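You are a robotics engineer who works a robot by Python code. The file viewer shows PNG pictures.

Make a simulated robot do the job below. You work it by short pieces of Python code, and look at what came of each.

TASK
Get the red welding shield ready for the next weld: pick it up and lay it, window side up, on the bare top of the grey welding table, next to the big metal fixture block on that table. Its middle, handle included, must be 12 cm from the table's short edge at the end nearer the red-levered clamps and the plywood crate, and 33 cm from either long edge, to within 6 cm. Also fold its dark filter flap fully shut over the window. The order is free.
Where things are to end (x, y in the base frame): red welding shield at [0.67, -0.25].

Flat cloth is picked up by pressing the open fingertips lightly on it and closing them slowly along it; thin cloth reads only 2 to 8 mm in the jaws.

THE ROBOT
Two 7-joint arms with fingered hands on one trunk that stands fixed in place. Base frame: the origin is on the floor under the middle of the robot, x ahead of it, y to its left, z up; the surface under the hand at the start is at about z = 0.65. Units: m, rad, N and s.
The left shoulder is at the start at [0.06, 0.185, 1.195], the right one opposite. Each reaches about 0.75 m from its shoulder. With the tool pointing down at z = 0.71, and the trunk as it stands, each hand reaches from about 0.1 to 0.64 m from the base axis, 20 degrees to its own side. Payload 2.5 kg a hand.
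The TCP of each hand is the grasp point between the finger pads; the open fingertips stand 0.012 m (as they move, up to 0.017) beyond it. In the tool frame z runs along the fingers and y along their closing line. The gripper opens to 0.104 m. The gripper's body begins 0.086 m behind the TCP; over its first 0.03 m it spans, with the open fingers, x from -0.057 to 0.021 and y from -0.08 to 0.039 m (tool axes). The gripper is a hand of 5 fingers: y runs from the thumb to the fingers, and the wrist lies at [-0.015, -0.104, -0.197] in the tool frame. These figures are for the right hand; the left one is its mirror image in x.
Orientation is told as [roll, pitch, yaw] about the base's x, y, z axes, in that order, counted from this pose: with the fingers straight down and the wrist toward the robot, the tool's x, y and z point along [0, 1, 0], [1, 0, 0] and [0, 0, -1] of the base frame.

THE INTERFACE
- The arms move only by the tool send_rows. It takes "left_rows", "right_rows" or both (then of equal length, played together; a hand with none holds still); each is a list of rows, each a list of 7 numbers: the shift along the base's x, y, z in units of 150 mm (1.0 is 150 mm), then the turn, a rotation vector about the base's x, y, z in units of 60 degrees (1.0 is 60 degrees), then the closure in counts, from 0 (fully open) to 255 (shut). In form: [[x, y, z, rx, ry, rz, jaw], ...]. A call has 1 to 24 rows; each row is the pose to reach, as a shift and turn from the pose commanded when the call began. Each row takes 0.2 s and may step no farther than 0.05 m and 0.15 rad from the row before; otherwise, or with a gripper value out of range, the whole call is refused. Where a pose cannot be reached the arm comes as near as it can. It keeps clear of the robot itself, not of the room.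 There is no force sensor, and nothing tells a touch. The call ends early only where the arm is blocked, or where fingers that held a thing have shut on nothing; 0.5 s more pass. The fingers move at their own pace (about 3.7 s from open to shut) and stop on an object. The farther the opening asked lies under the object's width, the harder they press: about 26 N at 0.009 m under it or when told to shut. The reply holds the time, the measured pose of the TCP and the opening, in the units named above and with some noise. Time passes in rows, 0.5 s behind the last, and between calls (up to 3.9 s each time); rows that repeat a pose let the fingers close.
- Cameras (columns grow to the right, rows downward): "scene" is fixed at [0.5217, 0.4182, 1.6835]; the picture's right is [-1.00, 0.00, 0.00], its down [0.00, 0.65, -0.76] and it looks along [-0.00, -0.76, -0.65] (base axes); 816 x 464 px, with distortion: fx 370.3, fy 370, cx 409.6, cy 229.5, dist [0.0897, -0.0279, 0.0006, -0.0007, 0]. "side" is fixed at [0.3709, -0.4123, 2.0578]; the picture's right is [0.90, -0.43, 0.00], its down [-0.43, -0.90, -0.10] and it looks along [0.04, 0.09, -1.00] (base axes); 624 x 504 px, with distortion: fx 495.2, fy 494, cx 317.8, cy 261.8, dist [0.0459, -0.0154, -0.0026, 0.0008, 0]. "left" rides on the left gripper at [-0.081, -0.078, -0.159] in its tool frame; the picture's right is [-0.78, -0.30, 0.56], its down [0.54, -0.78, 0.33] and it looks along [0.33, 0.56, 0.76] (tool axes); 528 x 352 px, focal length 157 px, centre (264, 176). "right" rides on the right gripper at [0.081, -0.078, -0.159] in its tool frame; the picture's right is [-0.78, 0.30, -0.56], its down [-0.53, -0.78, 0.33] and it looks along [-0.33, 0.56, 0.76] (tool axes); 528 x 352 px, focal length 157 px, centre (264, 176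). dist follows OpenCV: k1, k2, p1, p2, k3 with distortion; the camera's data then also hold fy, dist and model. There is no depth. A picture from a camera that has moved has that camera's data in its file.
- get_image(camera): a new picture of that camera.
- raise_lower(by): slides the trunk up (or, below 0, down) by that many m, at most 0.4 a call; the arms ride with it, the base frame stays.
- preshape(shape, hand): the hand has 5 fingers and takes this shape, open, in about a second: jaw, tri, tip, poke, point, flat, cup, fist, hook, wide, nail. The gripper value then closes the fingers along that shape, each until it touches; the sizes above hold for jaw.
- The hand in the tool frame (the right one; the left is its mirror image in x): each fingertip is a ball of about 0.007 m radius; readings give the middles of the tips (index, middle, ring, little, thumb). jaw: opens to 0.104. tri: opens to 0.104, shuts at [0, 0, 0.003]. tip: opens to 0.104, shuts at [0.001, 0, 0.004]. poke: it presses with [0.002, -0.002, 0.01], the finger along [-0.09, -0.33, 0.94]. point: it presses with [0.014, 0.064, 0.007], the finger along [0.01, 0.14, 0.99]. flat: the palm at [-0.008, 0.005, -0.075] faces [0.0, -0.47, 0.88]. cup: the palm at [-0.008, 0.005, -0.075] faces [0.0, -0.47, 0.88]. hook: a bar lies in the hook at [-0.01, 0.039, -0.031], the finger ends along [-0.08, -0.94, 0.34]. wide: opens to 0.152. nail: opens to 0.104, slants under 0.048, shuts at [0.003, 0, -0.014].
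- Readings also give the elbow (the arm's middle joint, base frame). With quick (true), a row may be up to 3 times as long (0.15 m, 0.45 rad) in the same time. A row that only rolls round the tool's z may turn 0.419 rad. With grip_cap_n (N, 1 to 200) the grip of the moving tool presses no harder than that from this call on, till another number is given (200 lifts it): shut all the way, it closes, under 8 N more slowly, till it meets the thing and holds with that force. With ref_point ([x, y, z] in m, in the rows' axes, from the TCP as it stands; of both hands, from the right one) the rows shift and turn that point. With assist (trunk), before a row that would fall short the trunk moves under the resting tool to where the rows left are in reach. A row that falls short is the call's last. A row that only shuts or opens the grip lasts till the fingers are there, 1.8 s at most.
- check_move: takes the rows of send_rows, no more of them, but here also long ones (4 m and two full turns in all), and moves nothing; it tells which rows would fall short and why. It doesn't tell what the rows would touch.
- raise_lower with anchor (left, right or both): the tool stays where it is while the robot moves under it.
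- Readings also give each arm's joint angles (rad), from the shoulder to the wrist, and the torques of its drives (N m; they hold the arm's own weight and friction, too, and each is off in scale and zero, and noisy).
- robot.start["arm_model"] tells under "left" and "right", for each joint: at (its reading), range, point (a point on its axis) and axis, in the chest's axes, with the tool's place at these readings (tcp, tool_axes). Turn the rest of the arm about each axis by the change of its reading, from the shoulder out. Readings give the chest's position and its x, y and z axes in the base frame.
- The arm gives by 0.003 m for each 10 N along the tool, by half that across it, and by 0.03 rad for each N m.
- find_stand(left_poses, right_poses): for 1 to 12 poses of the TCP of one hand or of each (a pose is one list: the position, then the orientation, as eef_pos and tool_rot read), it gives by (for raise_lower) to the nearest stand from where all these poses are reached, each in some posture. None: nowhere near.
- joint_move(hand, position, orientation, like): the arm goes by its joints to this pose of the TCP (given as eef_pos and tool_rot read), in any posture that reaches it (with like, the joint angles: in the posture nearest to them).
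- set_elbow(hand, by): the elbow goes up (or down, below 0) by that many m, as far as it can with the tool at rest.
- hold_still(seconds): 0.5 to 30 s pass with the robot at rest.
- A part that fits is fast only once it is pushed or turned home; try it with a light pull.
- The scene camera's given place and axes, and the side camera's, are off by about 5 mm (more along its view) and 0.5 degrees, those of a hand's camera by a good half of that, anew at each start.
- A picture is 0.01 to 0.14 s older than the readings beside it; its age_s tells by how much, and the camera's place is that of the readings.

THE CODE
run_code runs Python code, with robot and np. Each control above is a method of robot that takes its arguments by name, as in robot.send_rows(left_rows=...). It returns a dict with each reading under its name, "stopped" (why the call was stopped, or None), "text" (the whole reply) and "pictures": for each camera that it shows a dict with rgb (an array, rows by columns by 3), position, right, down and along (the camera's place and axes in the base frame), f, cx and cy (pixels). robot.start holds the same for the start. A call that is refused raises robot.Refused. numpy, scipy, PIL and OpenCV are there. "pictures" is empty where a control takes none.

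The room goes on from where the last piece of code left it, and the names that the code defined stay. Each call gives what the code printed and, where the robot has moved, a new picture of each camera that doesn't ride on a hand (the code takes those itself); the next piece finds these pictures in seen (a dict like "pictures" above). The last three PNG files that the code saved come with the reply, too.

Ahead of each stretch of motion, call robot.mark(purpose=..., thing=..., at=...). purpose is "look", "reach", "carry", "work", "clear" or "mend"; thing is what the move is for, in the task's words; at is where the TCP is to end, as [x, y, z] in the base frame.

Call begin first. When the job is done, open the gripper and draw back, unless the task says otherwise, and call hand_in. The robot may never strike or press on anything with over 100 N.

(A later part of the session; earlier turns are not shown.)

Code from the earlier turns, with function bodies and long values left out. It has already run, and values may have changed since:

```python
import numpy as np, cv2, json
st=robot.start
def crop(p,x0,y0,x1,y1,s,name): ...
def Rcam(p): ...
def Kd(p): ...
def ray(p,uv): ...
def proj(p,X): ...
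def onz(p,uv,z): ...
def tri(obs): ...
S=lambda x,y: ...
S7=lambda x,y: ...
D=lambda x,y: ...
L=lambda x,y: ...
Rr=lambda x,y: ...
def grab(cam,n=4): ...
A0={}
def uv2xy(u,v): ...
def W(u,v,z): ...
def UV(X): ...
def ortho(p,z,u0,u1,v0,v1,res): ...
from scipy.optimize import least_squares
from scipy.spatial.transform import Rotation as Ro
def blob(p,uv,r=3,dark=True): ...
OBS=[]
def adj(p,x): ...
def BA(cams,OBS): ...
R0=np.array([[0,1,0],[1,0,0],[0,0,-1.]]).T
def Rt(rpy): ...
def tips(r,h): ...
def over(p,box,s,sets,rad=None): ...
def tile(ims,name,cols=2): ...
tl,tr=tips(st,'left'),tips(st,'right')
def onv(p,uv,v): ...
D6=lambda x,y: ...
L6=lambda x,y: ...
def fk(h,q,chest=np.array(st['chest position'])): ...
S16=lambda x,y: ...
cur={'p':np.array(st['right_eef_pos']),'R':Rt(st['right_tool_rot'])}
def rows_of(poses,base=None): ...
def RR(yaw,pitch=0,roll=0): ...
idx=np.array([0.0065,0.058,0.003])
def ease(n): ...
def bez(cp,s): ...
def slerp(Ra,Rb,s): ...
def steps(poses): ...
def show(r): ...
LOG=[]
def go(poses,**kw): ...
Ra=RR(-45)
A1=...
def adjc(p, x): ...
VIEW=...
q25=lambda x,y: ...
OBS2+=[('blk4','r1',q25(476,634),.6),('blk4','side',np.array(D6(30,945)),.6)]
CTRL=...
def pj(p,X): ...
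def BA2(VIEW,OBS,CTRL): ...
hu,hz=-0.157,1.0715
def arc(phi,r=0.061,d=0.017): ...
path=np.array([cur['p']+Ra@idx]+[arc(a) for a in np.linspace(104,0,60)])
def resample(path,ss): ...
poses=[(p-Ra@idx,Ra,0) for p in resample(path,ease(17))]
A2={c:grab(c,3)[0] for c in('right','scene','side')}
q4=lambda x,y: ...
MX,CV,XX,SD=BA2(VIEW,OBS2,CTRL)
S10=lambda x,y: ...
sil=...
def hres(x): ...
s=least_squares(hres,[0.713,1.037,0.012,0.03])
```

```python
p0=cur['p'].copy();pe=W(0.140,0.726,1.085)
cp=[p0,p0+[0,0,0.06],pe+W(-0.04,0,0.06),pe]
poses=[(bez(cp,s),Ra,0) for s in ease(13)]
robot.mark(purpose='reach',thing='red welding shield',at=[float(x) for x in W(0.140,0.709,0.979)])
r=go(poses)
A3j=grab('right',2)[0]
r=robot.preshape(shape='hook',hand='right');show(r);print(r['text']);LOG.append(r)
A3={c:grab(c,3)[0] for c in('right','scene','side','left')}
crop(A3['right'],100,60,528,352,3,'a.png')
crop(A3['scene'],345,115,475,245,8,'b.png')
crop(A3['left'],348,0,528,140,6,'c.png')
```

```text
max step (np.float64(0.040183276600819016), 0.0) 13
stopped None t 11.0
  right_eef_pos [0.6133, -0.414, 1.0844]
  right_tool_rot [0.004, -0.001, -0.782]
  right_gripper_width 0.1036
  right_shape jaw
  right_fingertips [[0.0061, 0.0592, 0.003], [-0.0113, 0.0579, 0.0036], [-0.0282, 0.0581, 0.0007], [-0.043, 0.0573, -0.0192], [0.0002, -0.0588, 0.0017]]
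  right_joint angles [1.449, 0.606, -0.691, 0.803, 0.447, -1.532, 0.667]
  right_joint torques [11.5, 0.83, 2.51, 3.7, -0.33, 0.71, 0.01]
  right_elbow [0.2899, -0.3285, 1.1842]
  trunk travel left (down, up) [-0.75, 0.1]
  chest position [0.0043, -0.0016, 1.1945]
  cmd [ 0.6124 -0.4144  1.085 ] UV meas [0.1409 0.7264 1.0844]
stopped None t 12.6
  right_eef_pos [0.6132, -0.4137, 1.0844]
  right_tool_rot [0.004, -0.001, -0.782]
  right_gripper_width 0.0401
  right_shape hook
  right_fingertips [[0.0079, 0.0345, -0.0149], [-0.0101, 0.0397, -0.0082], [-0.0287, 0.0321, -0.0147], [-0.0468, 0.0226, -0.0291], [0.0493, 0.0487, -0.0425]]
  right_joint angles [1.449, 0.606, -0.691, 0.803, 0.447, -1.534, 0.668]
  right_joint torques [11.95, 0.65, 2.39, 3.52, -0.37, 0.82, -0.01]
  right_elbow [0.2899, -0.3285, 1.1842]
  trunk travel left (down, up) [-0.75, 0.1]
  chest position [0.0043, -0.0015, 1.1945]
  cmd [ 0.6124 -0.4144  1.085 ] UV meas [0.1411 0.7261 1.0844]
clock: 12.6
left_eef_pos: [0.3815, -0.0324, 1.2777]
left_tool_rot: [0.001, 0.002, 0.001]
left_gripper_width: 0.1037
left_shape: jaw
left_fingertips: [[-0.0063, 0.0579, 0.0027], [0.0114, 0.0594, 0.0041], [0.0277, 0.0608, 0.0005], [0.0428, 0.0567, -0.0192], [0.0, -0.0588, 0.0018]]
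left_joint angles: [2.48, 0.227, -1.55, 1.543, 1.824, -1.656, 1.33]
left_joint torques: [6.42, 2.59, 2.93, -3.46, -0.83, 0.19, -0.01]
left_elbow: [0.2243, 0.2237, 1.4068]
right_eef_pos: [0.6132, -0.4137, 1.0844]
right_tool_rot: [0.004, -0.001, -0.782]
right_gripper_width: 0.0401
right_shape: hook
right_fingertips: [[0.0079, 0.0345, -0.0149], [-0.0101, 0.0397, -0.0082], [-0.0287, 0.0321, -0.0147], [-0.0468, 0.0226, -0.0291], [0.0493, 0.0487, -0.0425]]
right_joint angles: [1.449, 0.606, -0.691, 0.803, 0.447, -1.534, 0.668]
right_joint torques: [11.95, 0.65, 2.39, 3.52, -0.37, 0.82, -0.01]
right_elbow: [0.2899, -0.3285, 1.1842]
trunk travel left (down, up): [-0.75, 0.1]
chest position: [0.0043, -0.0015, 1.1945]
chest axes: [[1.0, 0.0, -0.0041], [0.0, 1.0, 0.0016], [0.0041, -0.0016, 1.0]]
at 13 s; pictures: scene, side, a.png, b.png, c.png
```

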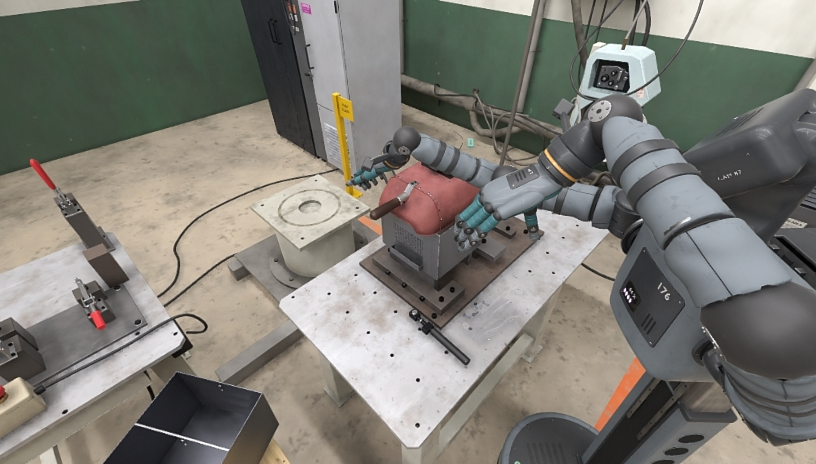

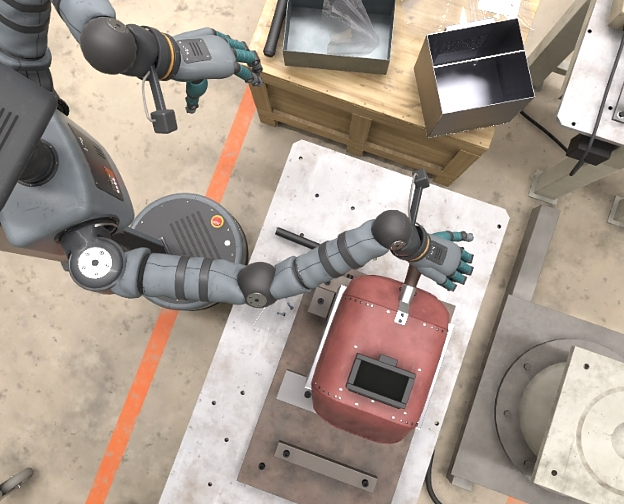

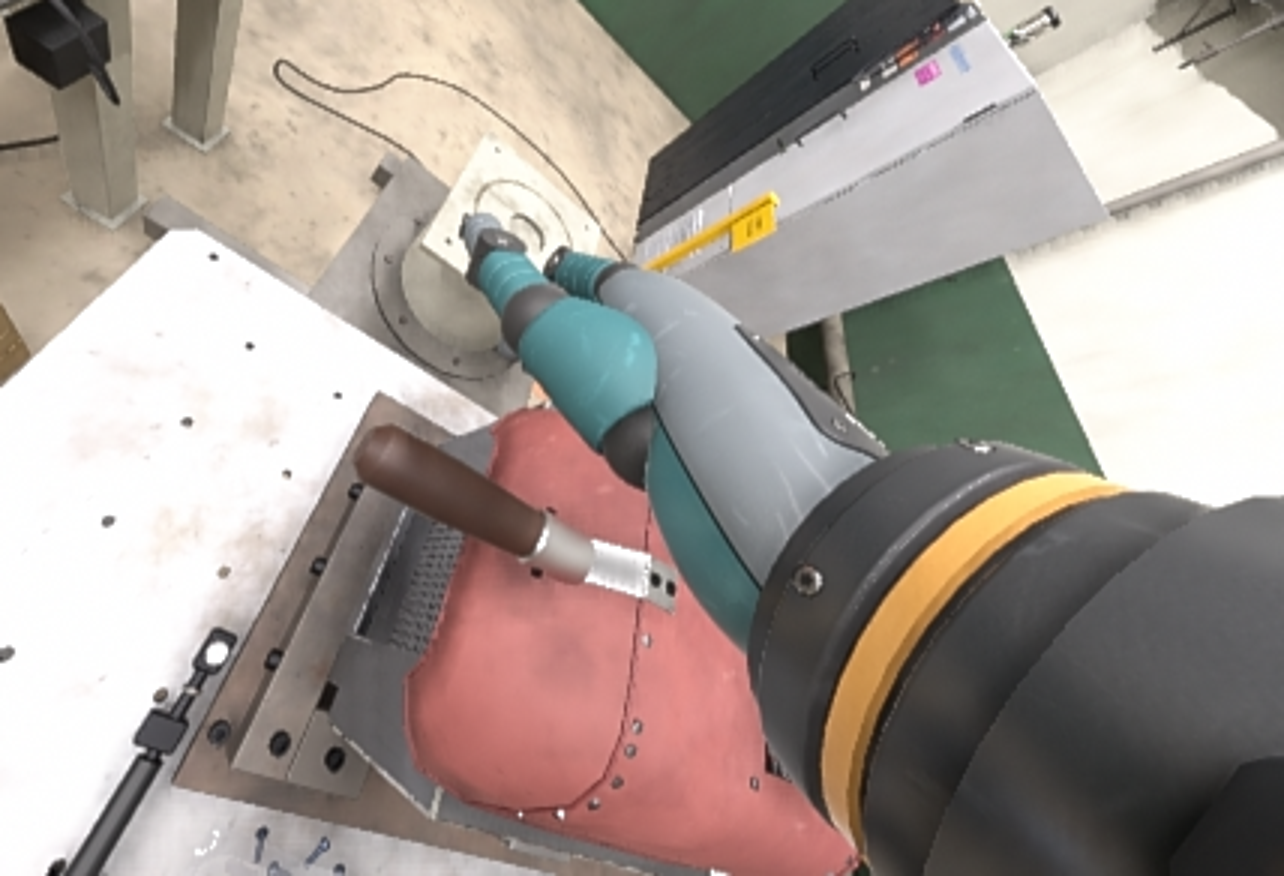

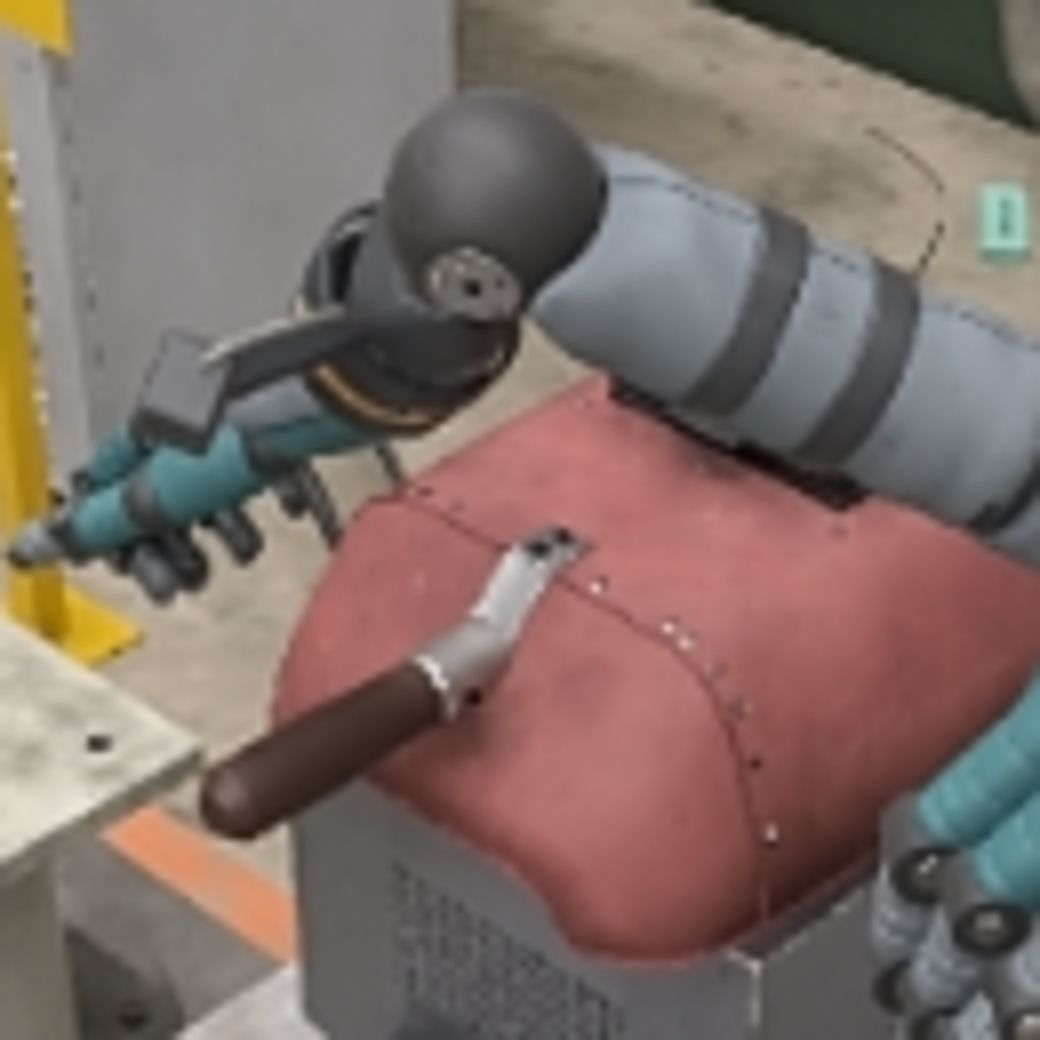

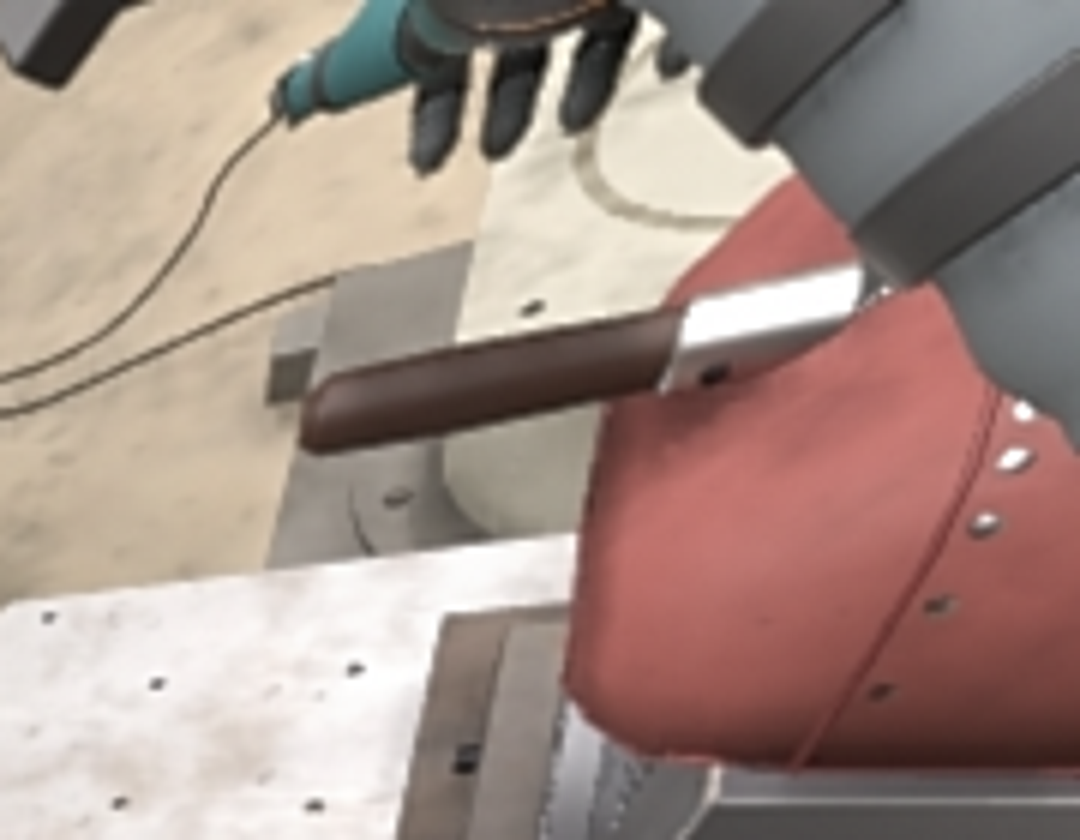

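```python
C3={c:adjc(A3[c],MX[c]) for c in A3}
def tool(r,X): return (np.array(X)-r['right_eef_pos'])@Rt(r['right_tool_rot'])
def untool(r,X): return np.array(X)@Rt(r['right_tool_rot']).T+r['right_eef_pos']
r3=LOG[-1];t3=tips(r3,'right')
palm=untool(r3,[[-0.008,0.005,-0.075],[0.024,0.005,-0.075]])
tile([over(A3['side'],(395,215,495,305),9,[(C3['side'],t3,'red'),(C3['side'],palm,'yellow')],.007),
over(A3['scene'],(340,145,406,205),13.5,[(C3['scene'],t3,'red'),(C3['scene'],palm,'yellow')],.007),
over(A3['right'],(210,120,360,255),6,[(C3['right'],t3,'red'),(C3['right'],palm,'yellow')],.007),
over(A3j,(210,120,360,255),6,[(C3['right'],palm,'yellow')],.007)],'a.png')
```

```text
at 13 s; pictures: a.png
```

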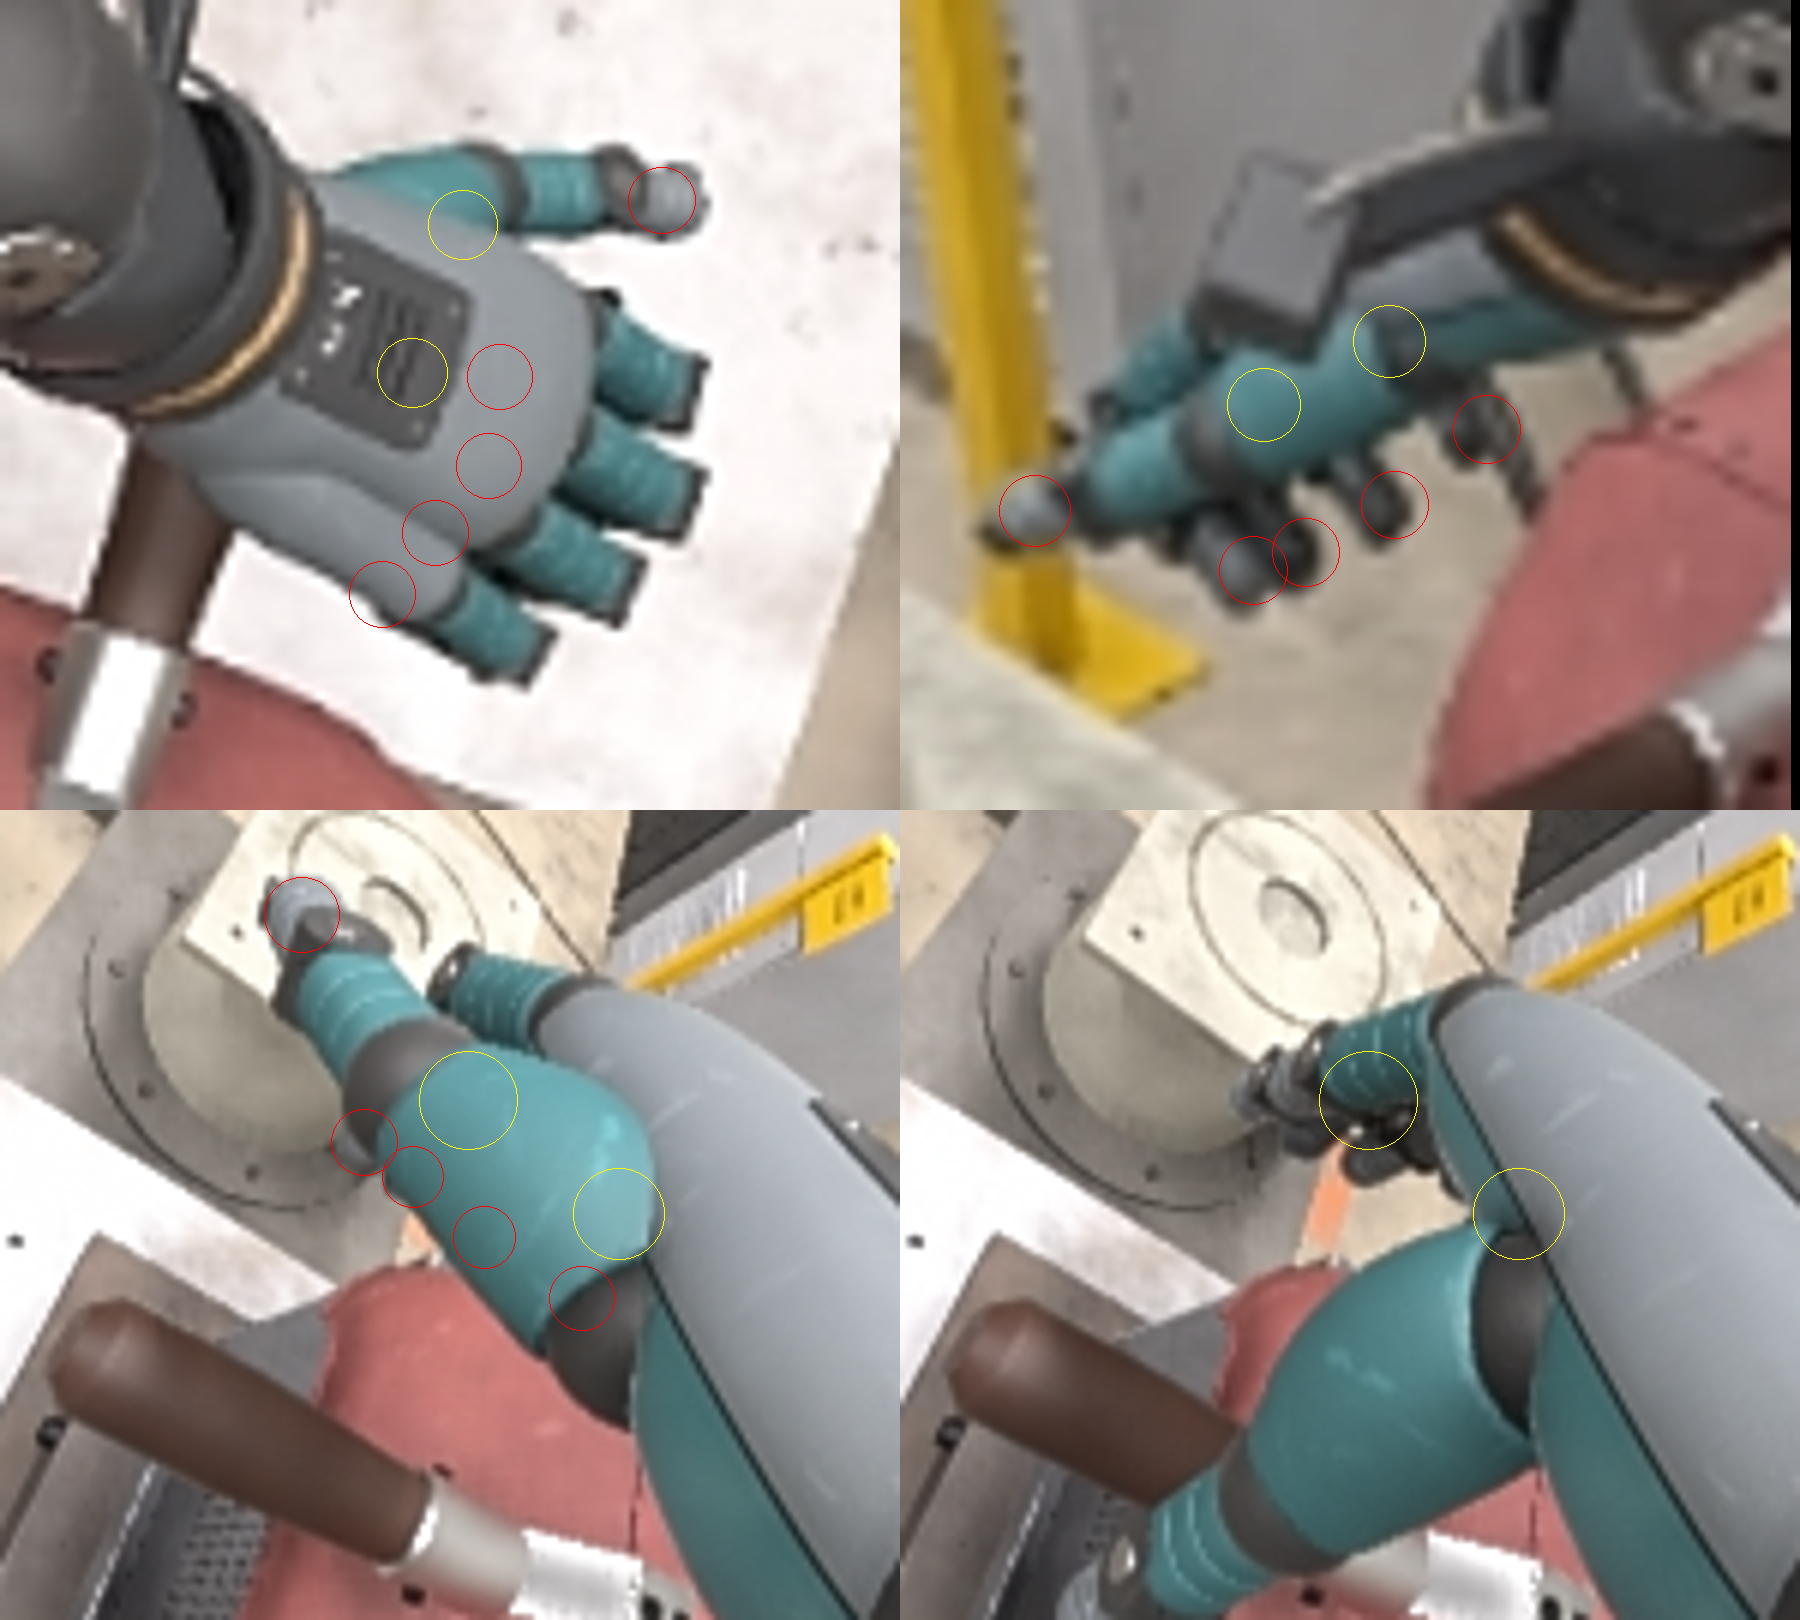

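```python
sd_=lambda x,y:(C3['side'],(395+x/9-.5,215+y/9-.5))
sc_=lambda x,y:(C3['scene'],(340+(x-900)/13.5-.5,145+y/13.5-.5))
rh_=lambda x,y:(C3['right'],(210+x/6-.5,120+(y-810)/6-.5))
e_=np.array([0,.882,.471]);n_=np.array([0,-.471,.882])
def rep(n,X,r=None): print(n,X,'e %.4f n %.4f'%(X@e_,X@n_),r)
for n,o in {'th MCP':[sd_(487,192),sc_(1228,435),rh_(415,1085)],'th IP':[sd_(612,195),sc_(1105,490),rh_(333,972)],'th base':[sc_(1425,360),rh_(625,1345)],
 'idx MCP':[sd_(578,325),rh_(585,1025)],'idx PIP':[sd_(668,392),sc_(1130,415),rh_(468,990)]}.items():
    X,r_=tri(o);rep(n,tool(r3,X),r_)
for n,uv,z in [('mid MCP',(562,432),-.073),('ring MCP',(508,520),-.075),('lit MCP',(432,592),-.08),('mid PIP',(660,497),-.044),('ring PIP',(598,585),-.047),('lit PIP',(510,645),-.055)]:
    rep(n,tool(r3,onz(*sd_(*uv),1.0844-z)))
for t in r3['right_fingertips']: rep('tip',np.array(t))
rep('palm',np.array([-0.008,0.005,-0.075]))
# left hand (mirror), joint caps seen from the little-finger side
def ltool(X): Y=(X-st['left_eef_pos'])@Rt(st['left_tool_rot']);return Y*[-1,1,1]
for n,uv,xx in [('lit MCP',(425,285),-.047),('lit PIP',(302,442),-.054),('lit DIP',(230,506),-.052),('ring MCP',(348,220),-.028),('ring PIP',(187,407),-.038),('ring DIP',(118,516),-.036),('mid MCP',(310,145),-.008),('mid PIP',(127,349),-.02)]:
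    o,d=ray(CV['scene'],(445+uv[0]/8-.5,180+uv[1]/8-.5));a=ltool(o);b=ltool(o+d)-a;rep(n,a+b*(xx-a[0])/b[0])
# handle from here
CV['r3']=C3['right']
sil+=[('r3',rh_(170,1312)[1]),('r3',rh_(95,1425)[1]),('r3',rh_(425,1478)[1]),('r3',rh_(385,1562)[1])]
s=least_squares(hres,[0.713,1.037,0.012,0.03]);print(s.x,s.fun)
print('tip',UV(onz(*rh_(62,1355),s.x[1])))
q3=lambda x,y:np.array((100+x/3-.5,60+y/3-.5))
for n,(a,b) in {'notch low':((405,680),(562,935)),'notch hi':((432,648),(528,875)),'blk':((432,820),(755,962)),'rim seam':((503,812),(768,930))}.items():
    X,r_=tri([(C3['right'],q3(*a)),(C3['scene'],(345+b[0]/8-.5,115+b[1]/8-.5))]);print(n,UV(X),r_)
```

```text
th MCP [ 0.0317  0.007  -0.0708] e -0.0272 n -0.0657 [array([-0.9,  0.4]), array([0.1, 0. ]), array([-0.2, -2.2])]
th IP [ 0.0431  0.0348 -0.051 ] e 0.0067 n -0.0614 [array([-1.3,  0.7]), array([-0.4, -0. ]), array([-0.2, -1.6])]
th base [ 0.0153 -0.0343 -0.0998] e -0.0772 n -0.0719 [array([ 0.2, -0.5]), array([-2.3, -0.4])]
idx MCP [ 0.0103  0.031  -0.0793] e -0.0100 n -0.0846 [array([-0.8,  0.4]), array([-0.3, -1.6])]
idx PIP [ 0.0115  0.0629 -0.0415] e 0.0360 n -0.0662 [array([0.2, 0.1]), array([ 0.6, -0.1]), array([-0.8, -0.9])]
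mid MCP [-0.0091  0.0373 -0.073 ] e -0.0015 n -0.0820 None
ring MCP [-0.0299  0.0322 -0.0751] e -0.0069 n -0.0814 None
lit MCP [-0.0494  0.0214 -0.0802] e -0.0189 n -0.0808 None
mid PIP [-0.0103  0.0672 -0.044 ] e 0.0386 n -0.0704 None
ring PIP [-0.0324  0.0601 -0.0471] e 0.0308 n -0.0698 None
lit PIP [-0.0513  0.0451 -0.0552] e 0.0138 n -0.0699 None
tip [ 0.0079  0.0345 -0.0149] e 0.0234 n -0.0294 None
tip [-0.0101  0.0397 -0.0082] e 0.0312 n -0.0259 None
tip [-0.0287  0.0321 -0.0147] e 0.0214 n -0.0281 None
tip [-0.0468  0.0226 -0.0291] e 0.0062 n -0.0363 None
tip [ 0.0493  0.0487 -0.0425] e 0.0229 n -0.0604 None
palm [-0.008  0.005 -0.075] e -0.0309 n -0.0685 None
lit MCP [-0.047   0.0192 -0.0782] e -0.0199 n -0.0780 None
lit PIP [-0.054   0.0379 -0.0479] e 0.0109 n -0.0601 None
lit DIP [-0.052   0.0487 -0.0304] e 0.0287 n -0.0497 None
ring MCP [-0.028   0.0293 -0.078 ] e -0.0109 n -0.0826 None
ring PIP [-0.038   0.056  -0.0425] e 0.0294 n -0.0638 None
ring DIP [-0.036   0.0661 -0.013 ] e 0.0522 n -0.0426 None
mid MCP [-0.008   0.0333 -0.0801] e -0.0084 n -0.0863 None
mid PIP [-0.02    0.065  -0.0415] e 0.0378 n -0.0672 None
[0.7143 1.0351 0.0121 0.036 ] [-0.0004  0.0023 -0.0014 -0.0009 -0.0005  0.0024  0.0004 -0.     -0.0012  0.0013 -0.0005 -0.0013  0.0001  0.0002  0.0007 -0.0019  0.0011 -0.0005 -0.0004
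  0.0004]
tip [0.1723 0.7098 1.0351]
notch low [0.0829 0.6339 0.9724] [array([-0.7, -0.7]), array([ 0.4, -0.3])]
notch hi [0.0831 0.6511 0.9908] [array([-0.6, -0.5]), array([ 0.3, -0.3])]
blk [0.0362 0.5816 0.962 ] [array([-0.7, -0.5]), array([ 0.3, -0.3])]
rim seam [0.0058 0.5937 0.9624] [array([-6.6, -3.7]), array([ 2.4, -3.2])]
at 13 s; pictures: none, as the robot has not moved
```

```python
th=np.radians(9);a_=np.cos(th)*np.array([1,0,0])+np.sin(th)*e_
Rg=Ra@Ro.from_rotvec(-th*n_/np.linalg.norm(n_)).as_matrix()
print(UV(Rg@a_),Ro.from_matrix(Rg@R0.T).as_euler('xyz',degrees=True))
ht=np.array([0.023,0,0])-0.012*e_-0.0515*n_      # handle tip in the tool frame
Ht=W(0.175,0.7138,1.0353)
pg=Ht-Rg@ht;print(pg,UV(pg))
h0=cur['p']+cur['R']@ht
cp=[h0,Ht+W(0.003,0.018,0.06),Ht+W(0.002,0.018,0.006),Ht]
poses=[]
for s in ease(11):
    R=slerp(cur['R'],Rg,min(1,s*1.5));p=bez(cp,s)-R@ht;poses.append((p,R,0))
    t=UV(np.array(r3['right_fingertips'])@R.T+p)[:4]
    print(UV(p),np.hypot(t[:,1]-0.714,t[:,2]-1.035)-0.007-(0.0121+0.036*(t[:,0]-0.075)))
print(robot.check_move(right_rows=rows_of(poses))['text'])
robot.mark(purpose='reach',thing='red welding shield',at=[float(x) for x in pg])
r=go(poses)
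def look(n=3):
    A={c:grab(c,n)[0] for c in('right','scene','side','left')}
    return {c:adjc(A[c],MX[c]) for c in A}
C4=look();t=tips(r,'right')
tile([over(C4['side'],(375,215,485,315),8,[(C4['side'],t,'red')],.007),
over(C4['scene'],(340,160,428,240),10,[(C4['scene'],t,'red')],.007),
over(C4['right'],(180,110,380,290),4.4,[(C4['right'],t,'red')],.007),
over(C4['left'],(360,0,500,127),6.3,[(C4['left'],t,'red')],.007)],'a.png')
```

```text
[ 1. -0.  0.] [  4.226   -0.2931 -37.0683]
[ 0.6062 -0.3882  0.9826] [0.1542 0.7032 0.9826]
[0.1411 0.7256 1.0821] [0.0554 0.0543 0.0552 0.0637]
[0.1438 0.7245 1.0739] [0.0482 0.0476 0.048  0.0557]
[0.1472 0.7232 1.0613] [0.0379 0.0386 0.0378 0.0439]
[0.1505 0.7217 1.0456] [0.0268 0.0299 0.0273 0.0304]
[0.153  0.7201 1.0286] [0.0185 0.0249 0.0203 0.0185]
[0.1546 0.7181 1.0125] [0.0157 0.0253 0.0195 0.012 ]
[0.1553 0.7152 0.9994] [0.0174 0.0287 0.0225 0.0115]
[0.1551 0.7114 0.9903] [0.0198 0.0314 0.025  0.0122]
[0.1547 0.7075 0.9852] [0.0209 0.0325 0.0262 0.0126]
[0.1543 0.7044 0.9831] [0.0209 0.0324 0.0261 0.0123]
[0.1542 0.7032 0.9826] [0.0207 0.0321 0.0259 0.012 ]
every row is in reach
right fingertips at the last pose, as now bent (base frame): [[0.639, -0.403, 0.999], [0.632, -0.42, 0.991], [0.614, -0.431, 0.996], [0.595, -0.44, 1.009], [0.673, -0.38, 1.029]]
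max step (np.float64(0.017212822452993624), 0.032041412676545096) 11
stopped None t 15.6
  right_eef_pos [0.6066, -0.3868, 0.9828]
  right_tool_rot [0.075, -0.009, -0.65]
  right_gripper_width 0.0401
  right_shape hook
  right_fingertips [[0.0086, 0.0327, -0.0148], [-0.0103, 0.037, -0.0098], [-0.0276, 0.0311, -0.0166], [-0.0471, 0.0208, -0.0303], [0.0495, 0.0474, -0.0412]]
  right_joint angles [1.086, 0.724, -0.639, 1.108, 0.56, -1.354, 0.759]
  right_joint torques [11.45, 1.58, 3.76, 3.02, -0.38, 0.93, -0.04]
  right_elbow [0.254, -0.3551, 1.111]
  trunk travel left (down, up) [-0.75, 0.1]
  chest position [0.0041, -0.0016, 1.1943]
  cmd [ 0.6062 -0.3882  0.9826] UV meas [0.1554 0.7024 0.9828]
at 16 s; pictures: scene, side, a.png
```

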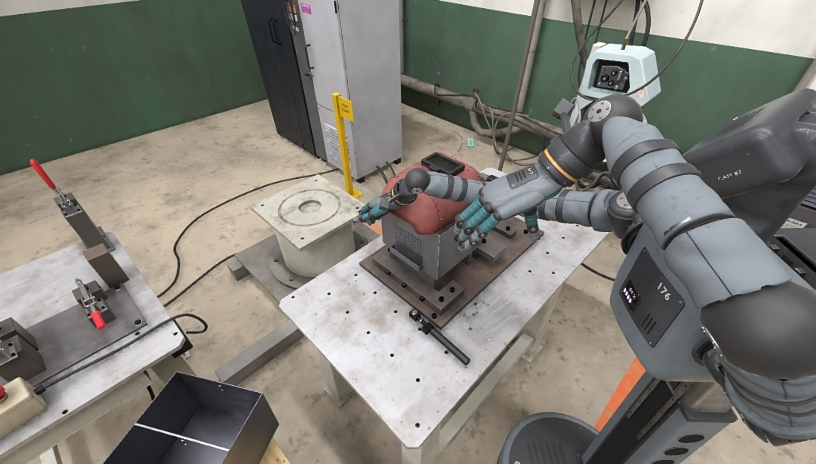

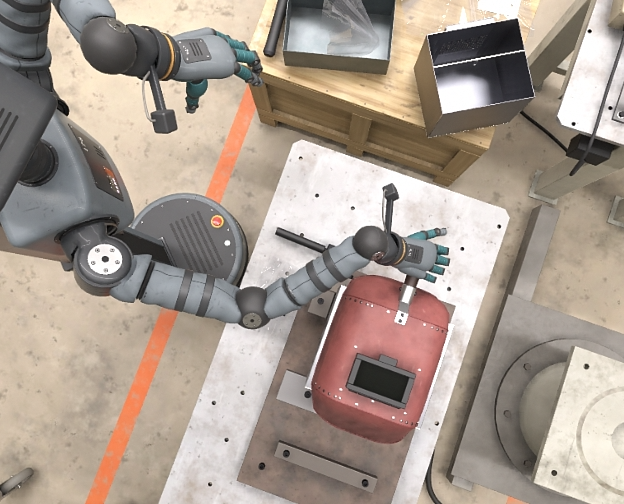

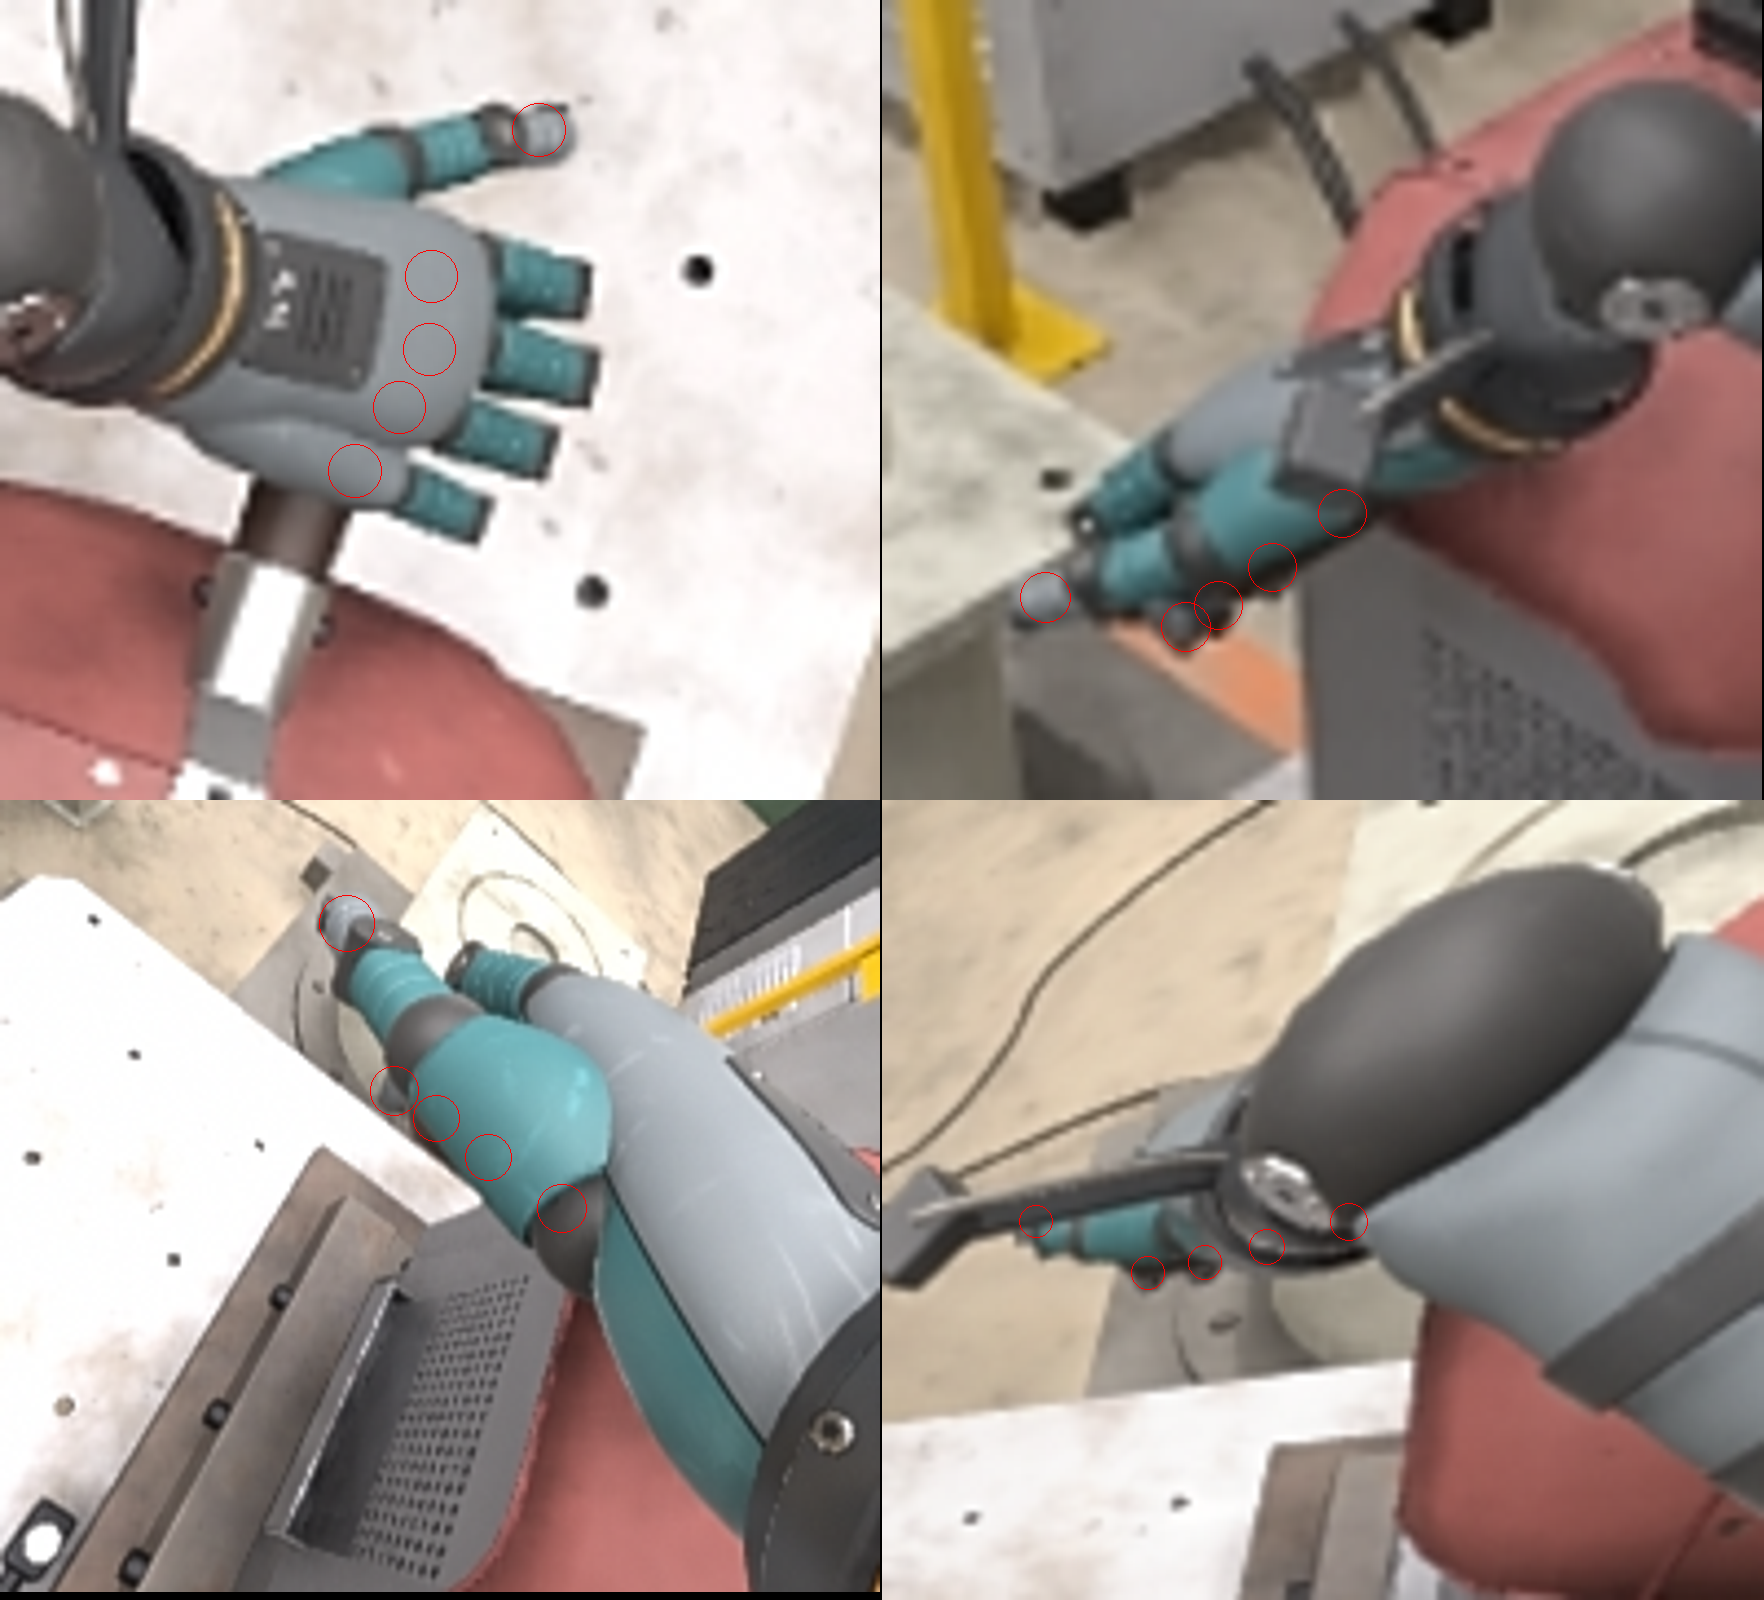

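```python
r=go([(cur['p'],cur['R'],255)]*2)
for t in r['right_fingertips']:
    t=np.array(t);d=t-ht;d-=a_*(d@a_);rep('tip',t,np.linalg.norm(d))
C5=look();t=tips(r,'right')
tile([over(C5['side'],(300,215,485,455),4,[(C5['side'],t,'red')],.007),
over(C5['scene'],(340,140,490,260),7,[(C5['scene'],t,'red')],.007),
over(C4['side'],(300,215,485,455),4,[],.007),
over(C4['scene'],(340,140,490,260),7,[],.007)],'a.png')
```

```text
max step (np.float64(0.0), 0.0) 2
stopped None t 18.6
  right_eef_pos [0.6069, -0.3866, 0.9829]
  right_tool_rot [0.082, -0.014, -0.643]
  right_gripper_width 0.0117
  right_shape hook
  right_fingertips [[0.0075, 0.0053, -0.0422], [-0.0102, 0.0032, -0.0432], [-0.0272, 0.0016, -0.0441], [-0.0442, 0.0027, -0.0464], [0.0513, 0.0486, -0.0409]]
  right_joint angles [1.075, 0.731, -0.634, 1.121, 0.564, -1.347, 0.763]
  right_joint torques [11.48, 2.74, 4.21, 3.4, -0.59, 0.61, -0.06]
  right_elbow [0.2516, -0.3564, 1.1094]
  trunk travel left (down, up) [-0.75, 0.1]
  chest position [0.0045, -0.0019, 1.1943]
  cmd [ 0.6062 -0.3882  0.9826] UV meas [0.1558 0.7025 0.9829]
tip [ 0.0075  0.0053 -0.0422] e -0.0152 n -0.0397 0.01179587142347211
tip [-0.0102  0.0032 -0.0432] e -0.0175 n -0.0396 0.011882697891351976
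tip [-0.0272  0.0016 -0.0441] e -0.0194 n -0.0396 0.011853645918490693
tip [-0.0442  0.0027 -0.0464] e -0.0195 n -0.0422 0.009804361189306178
tip [ 0.0513  0.0486 -0.0409] e 0.0236 n -0.0590 0.03163426284292712
at 19 s; pictures: scene, side
```

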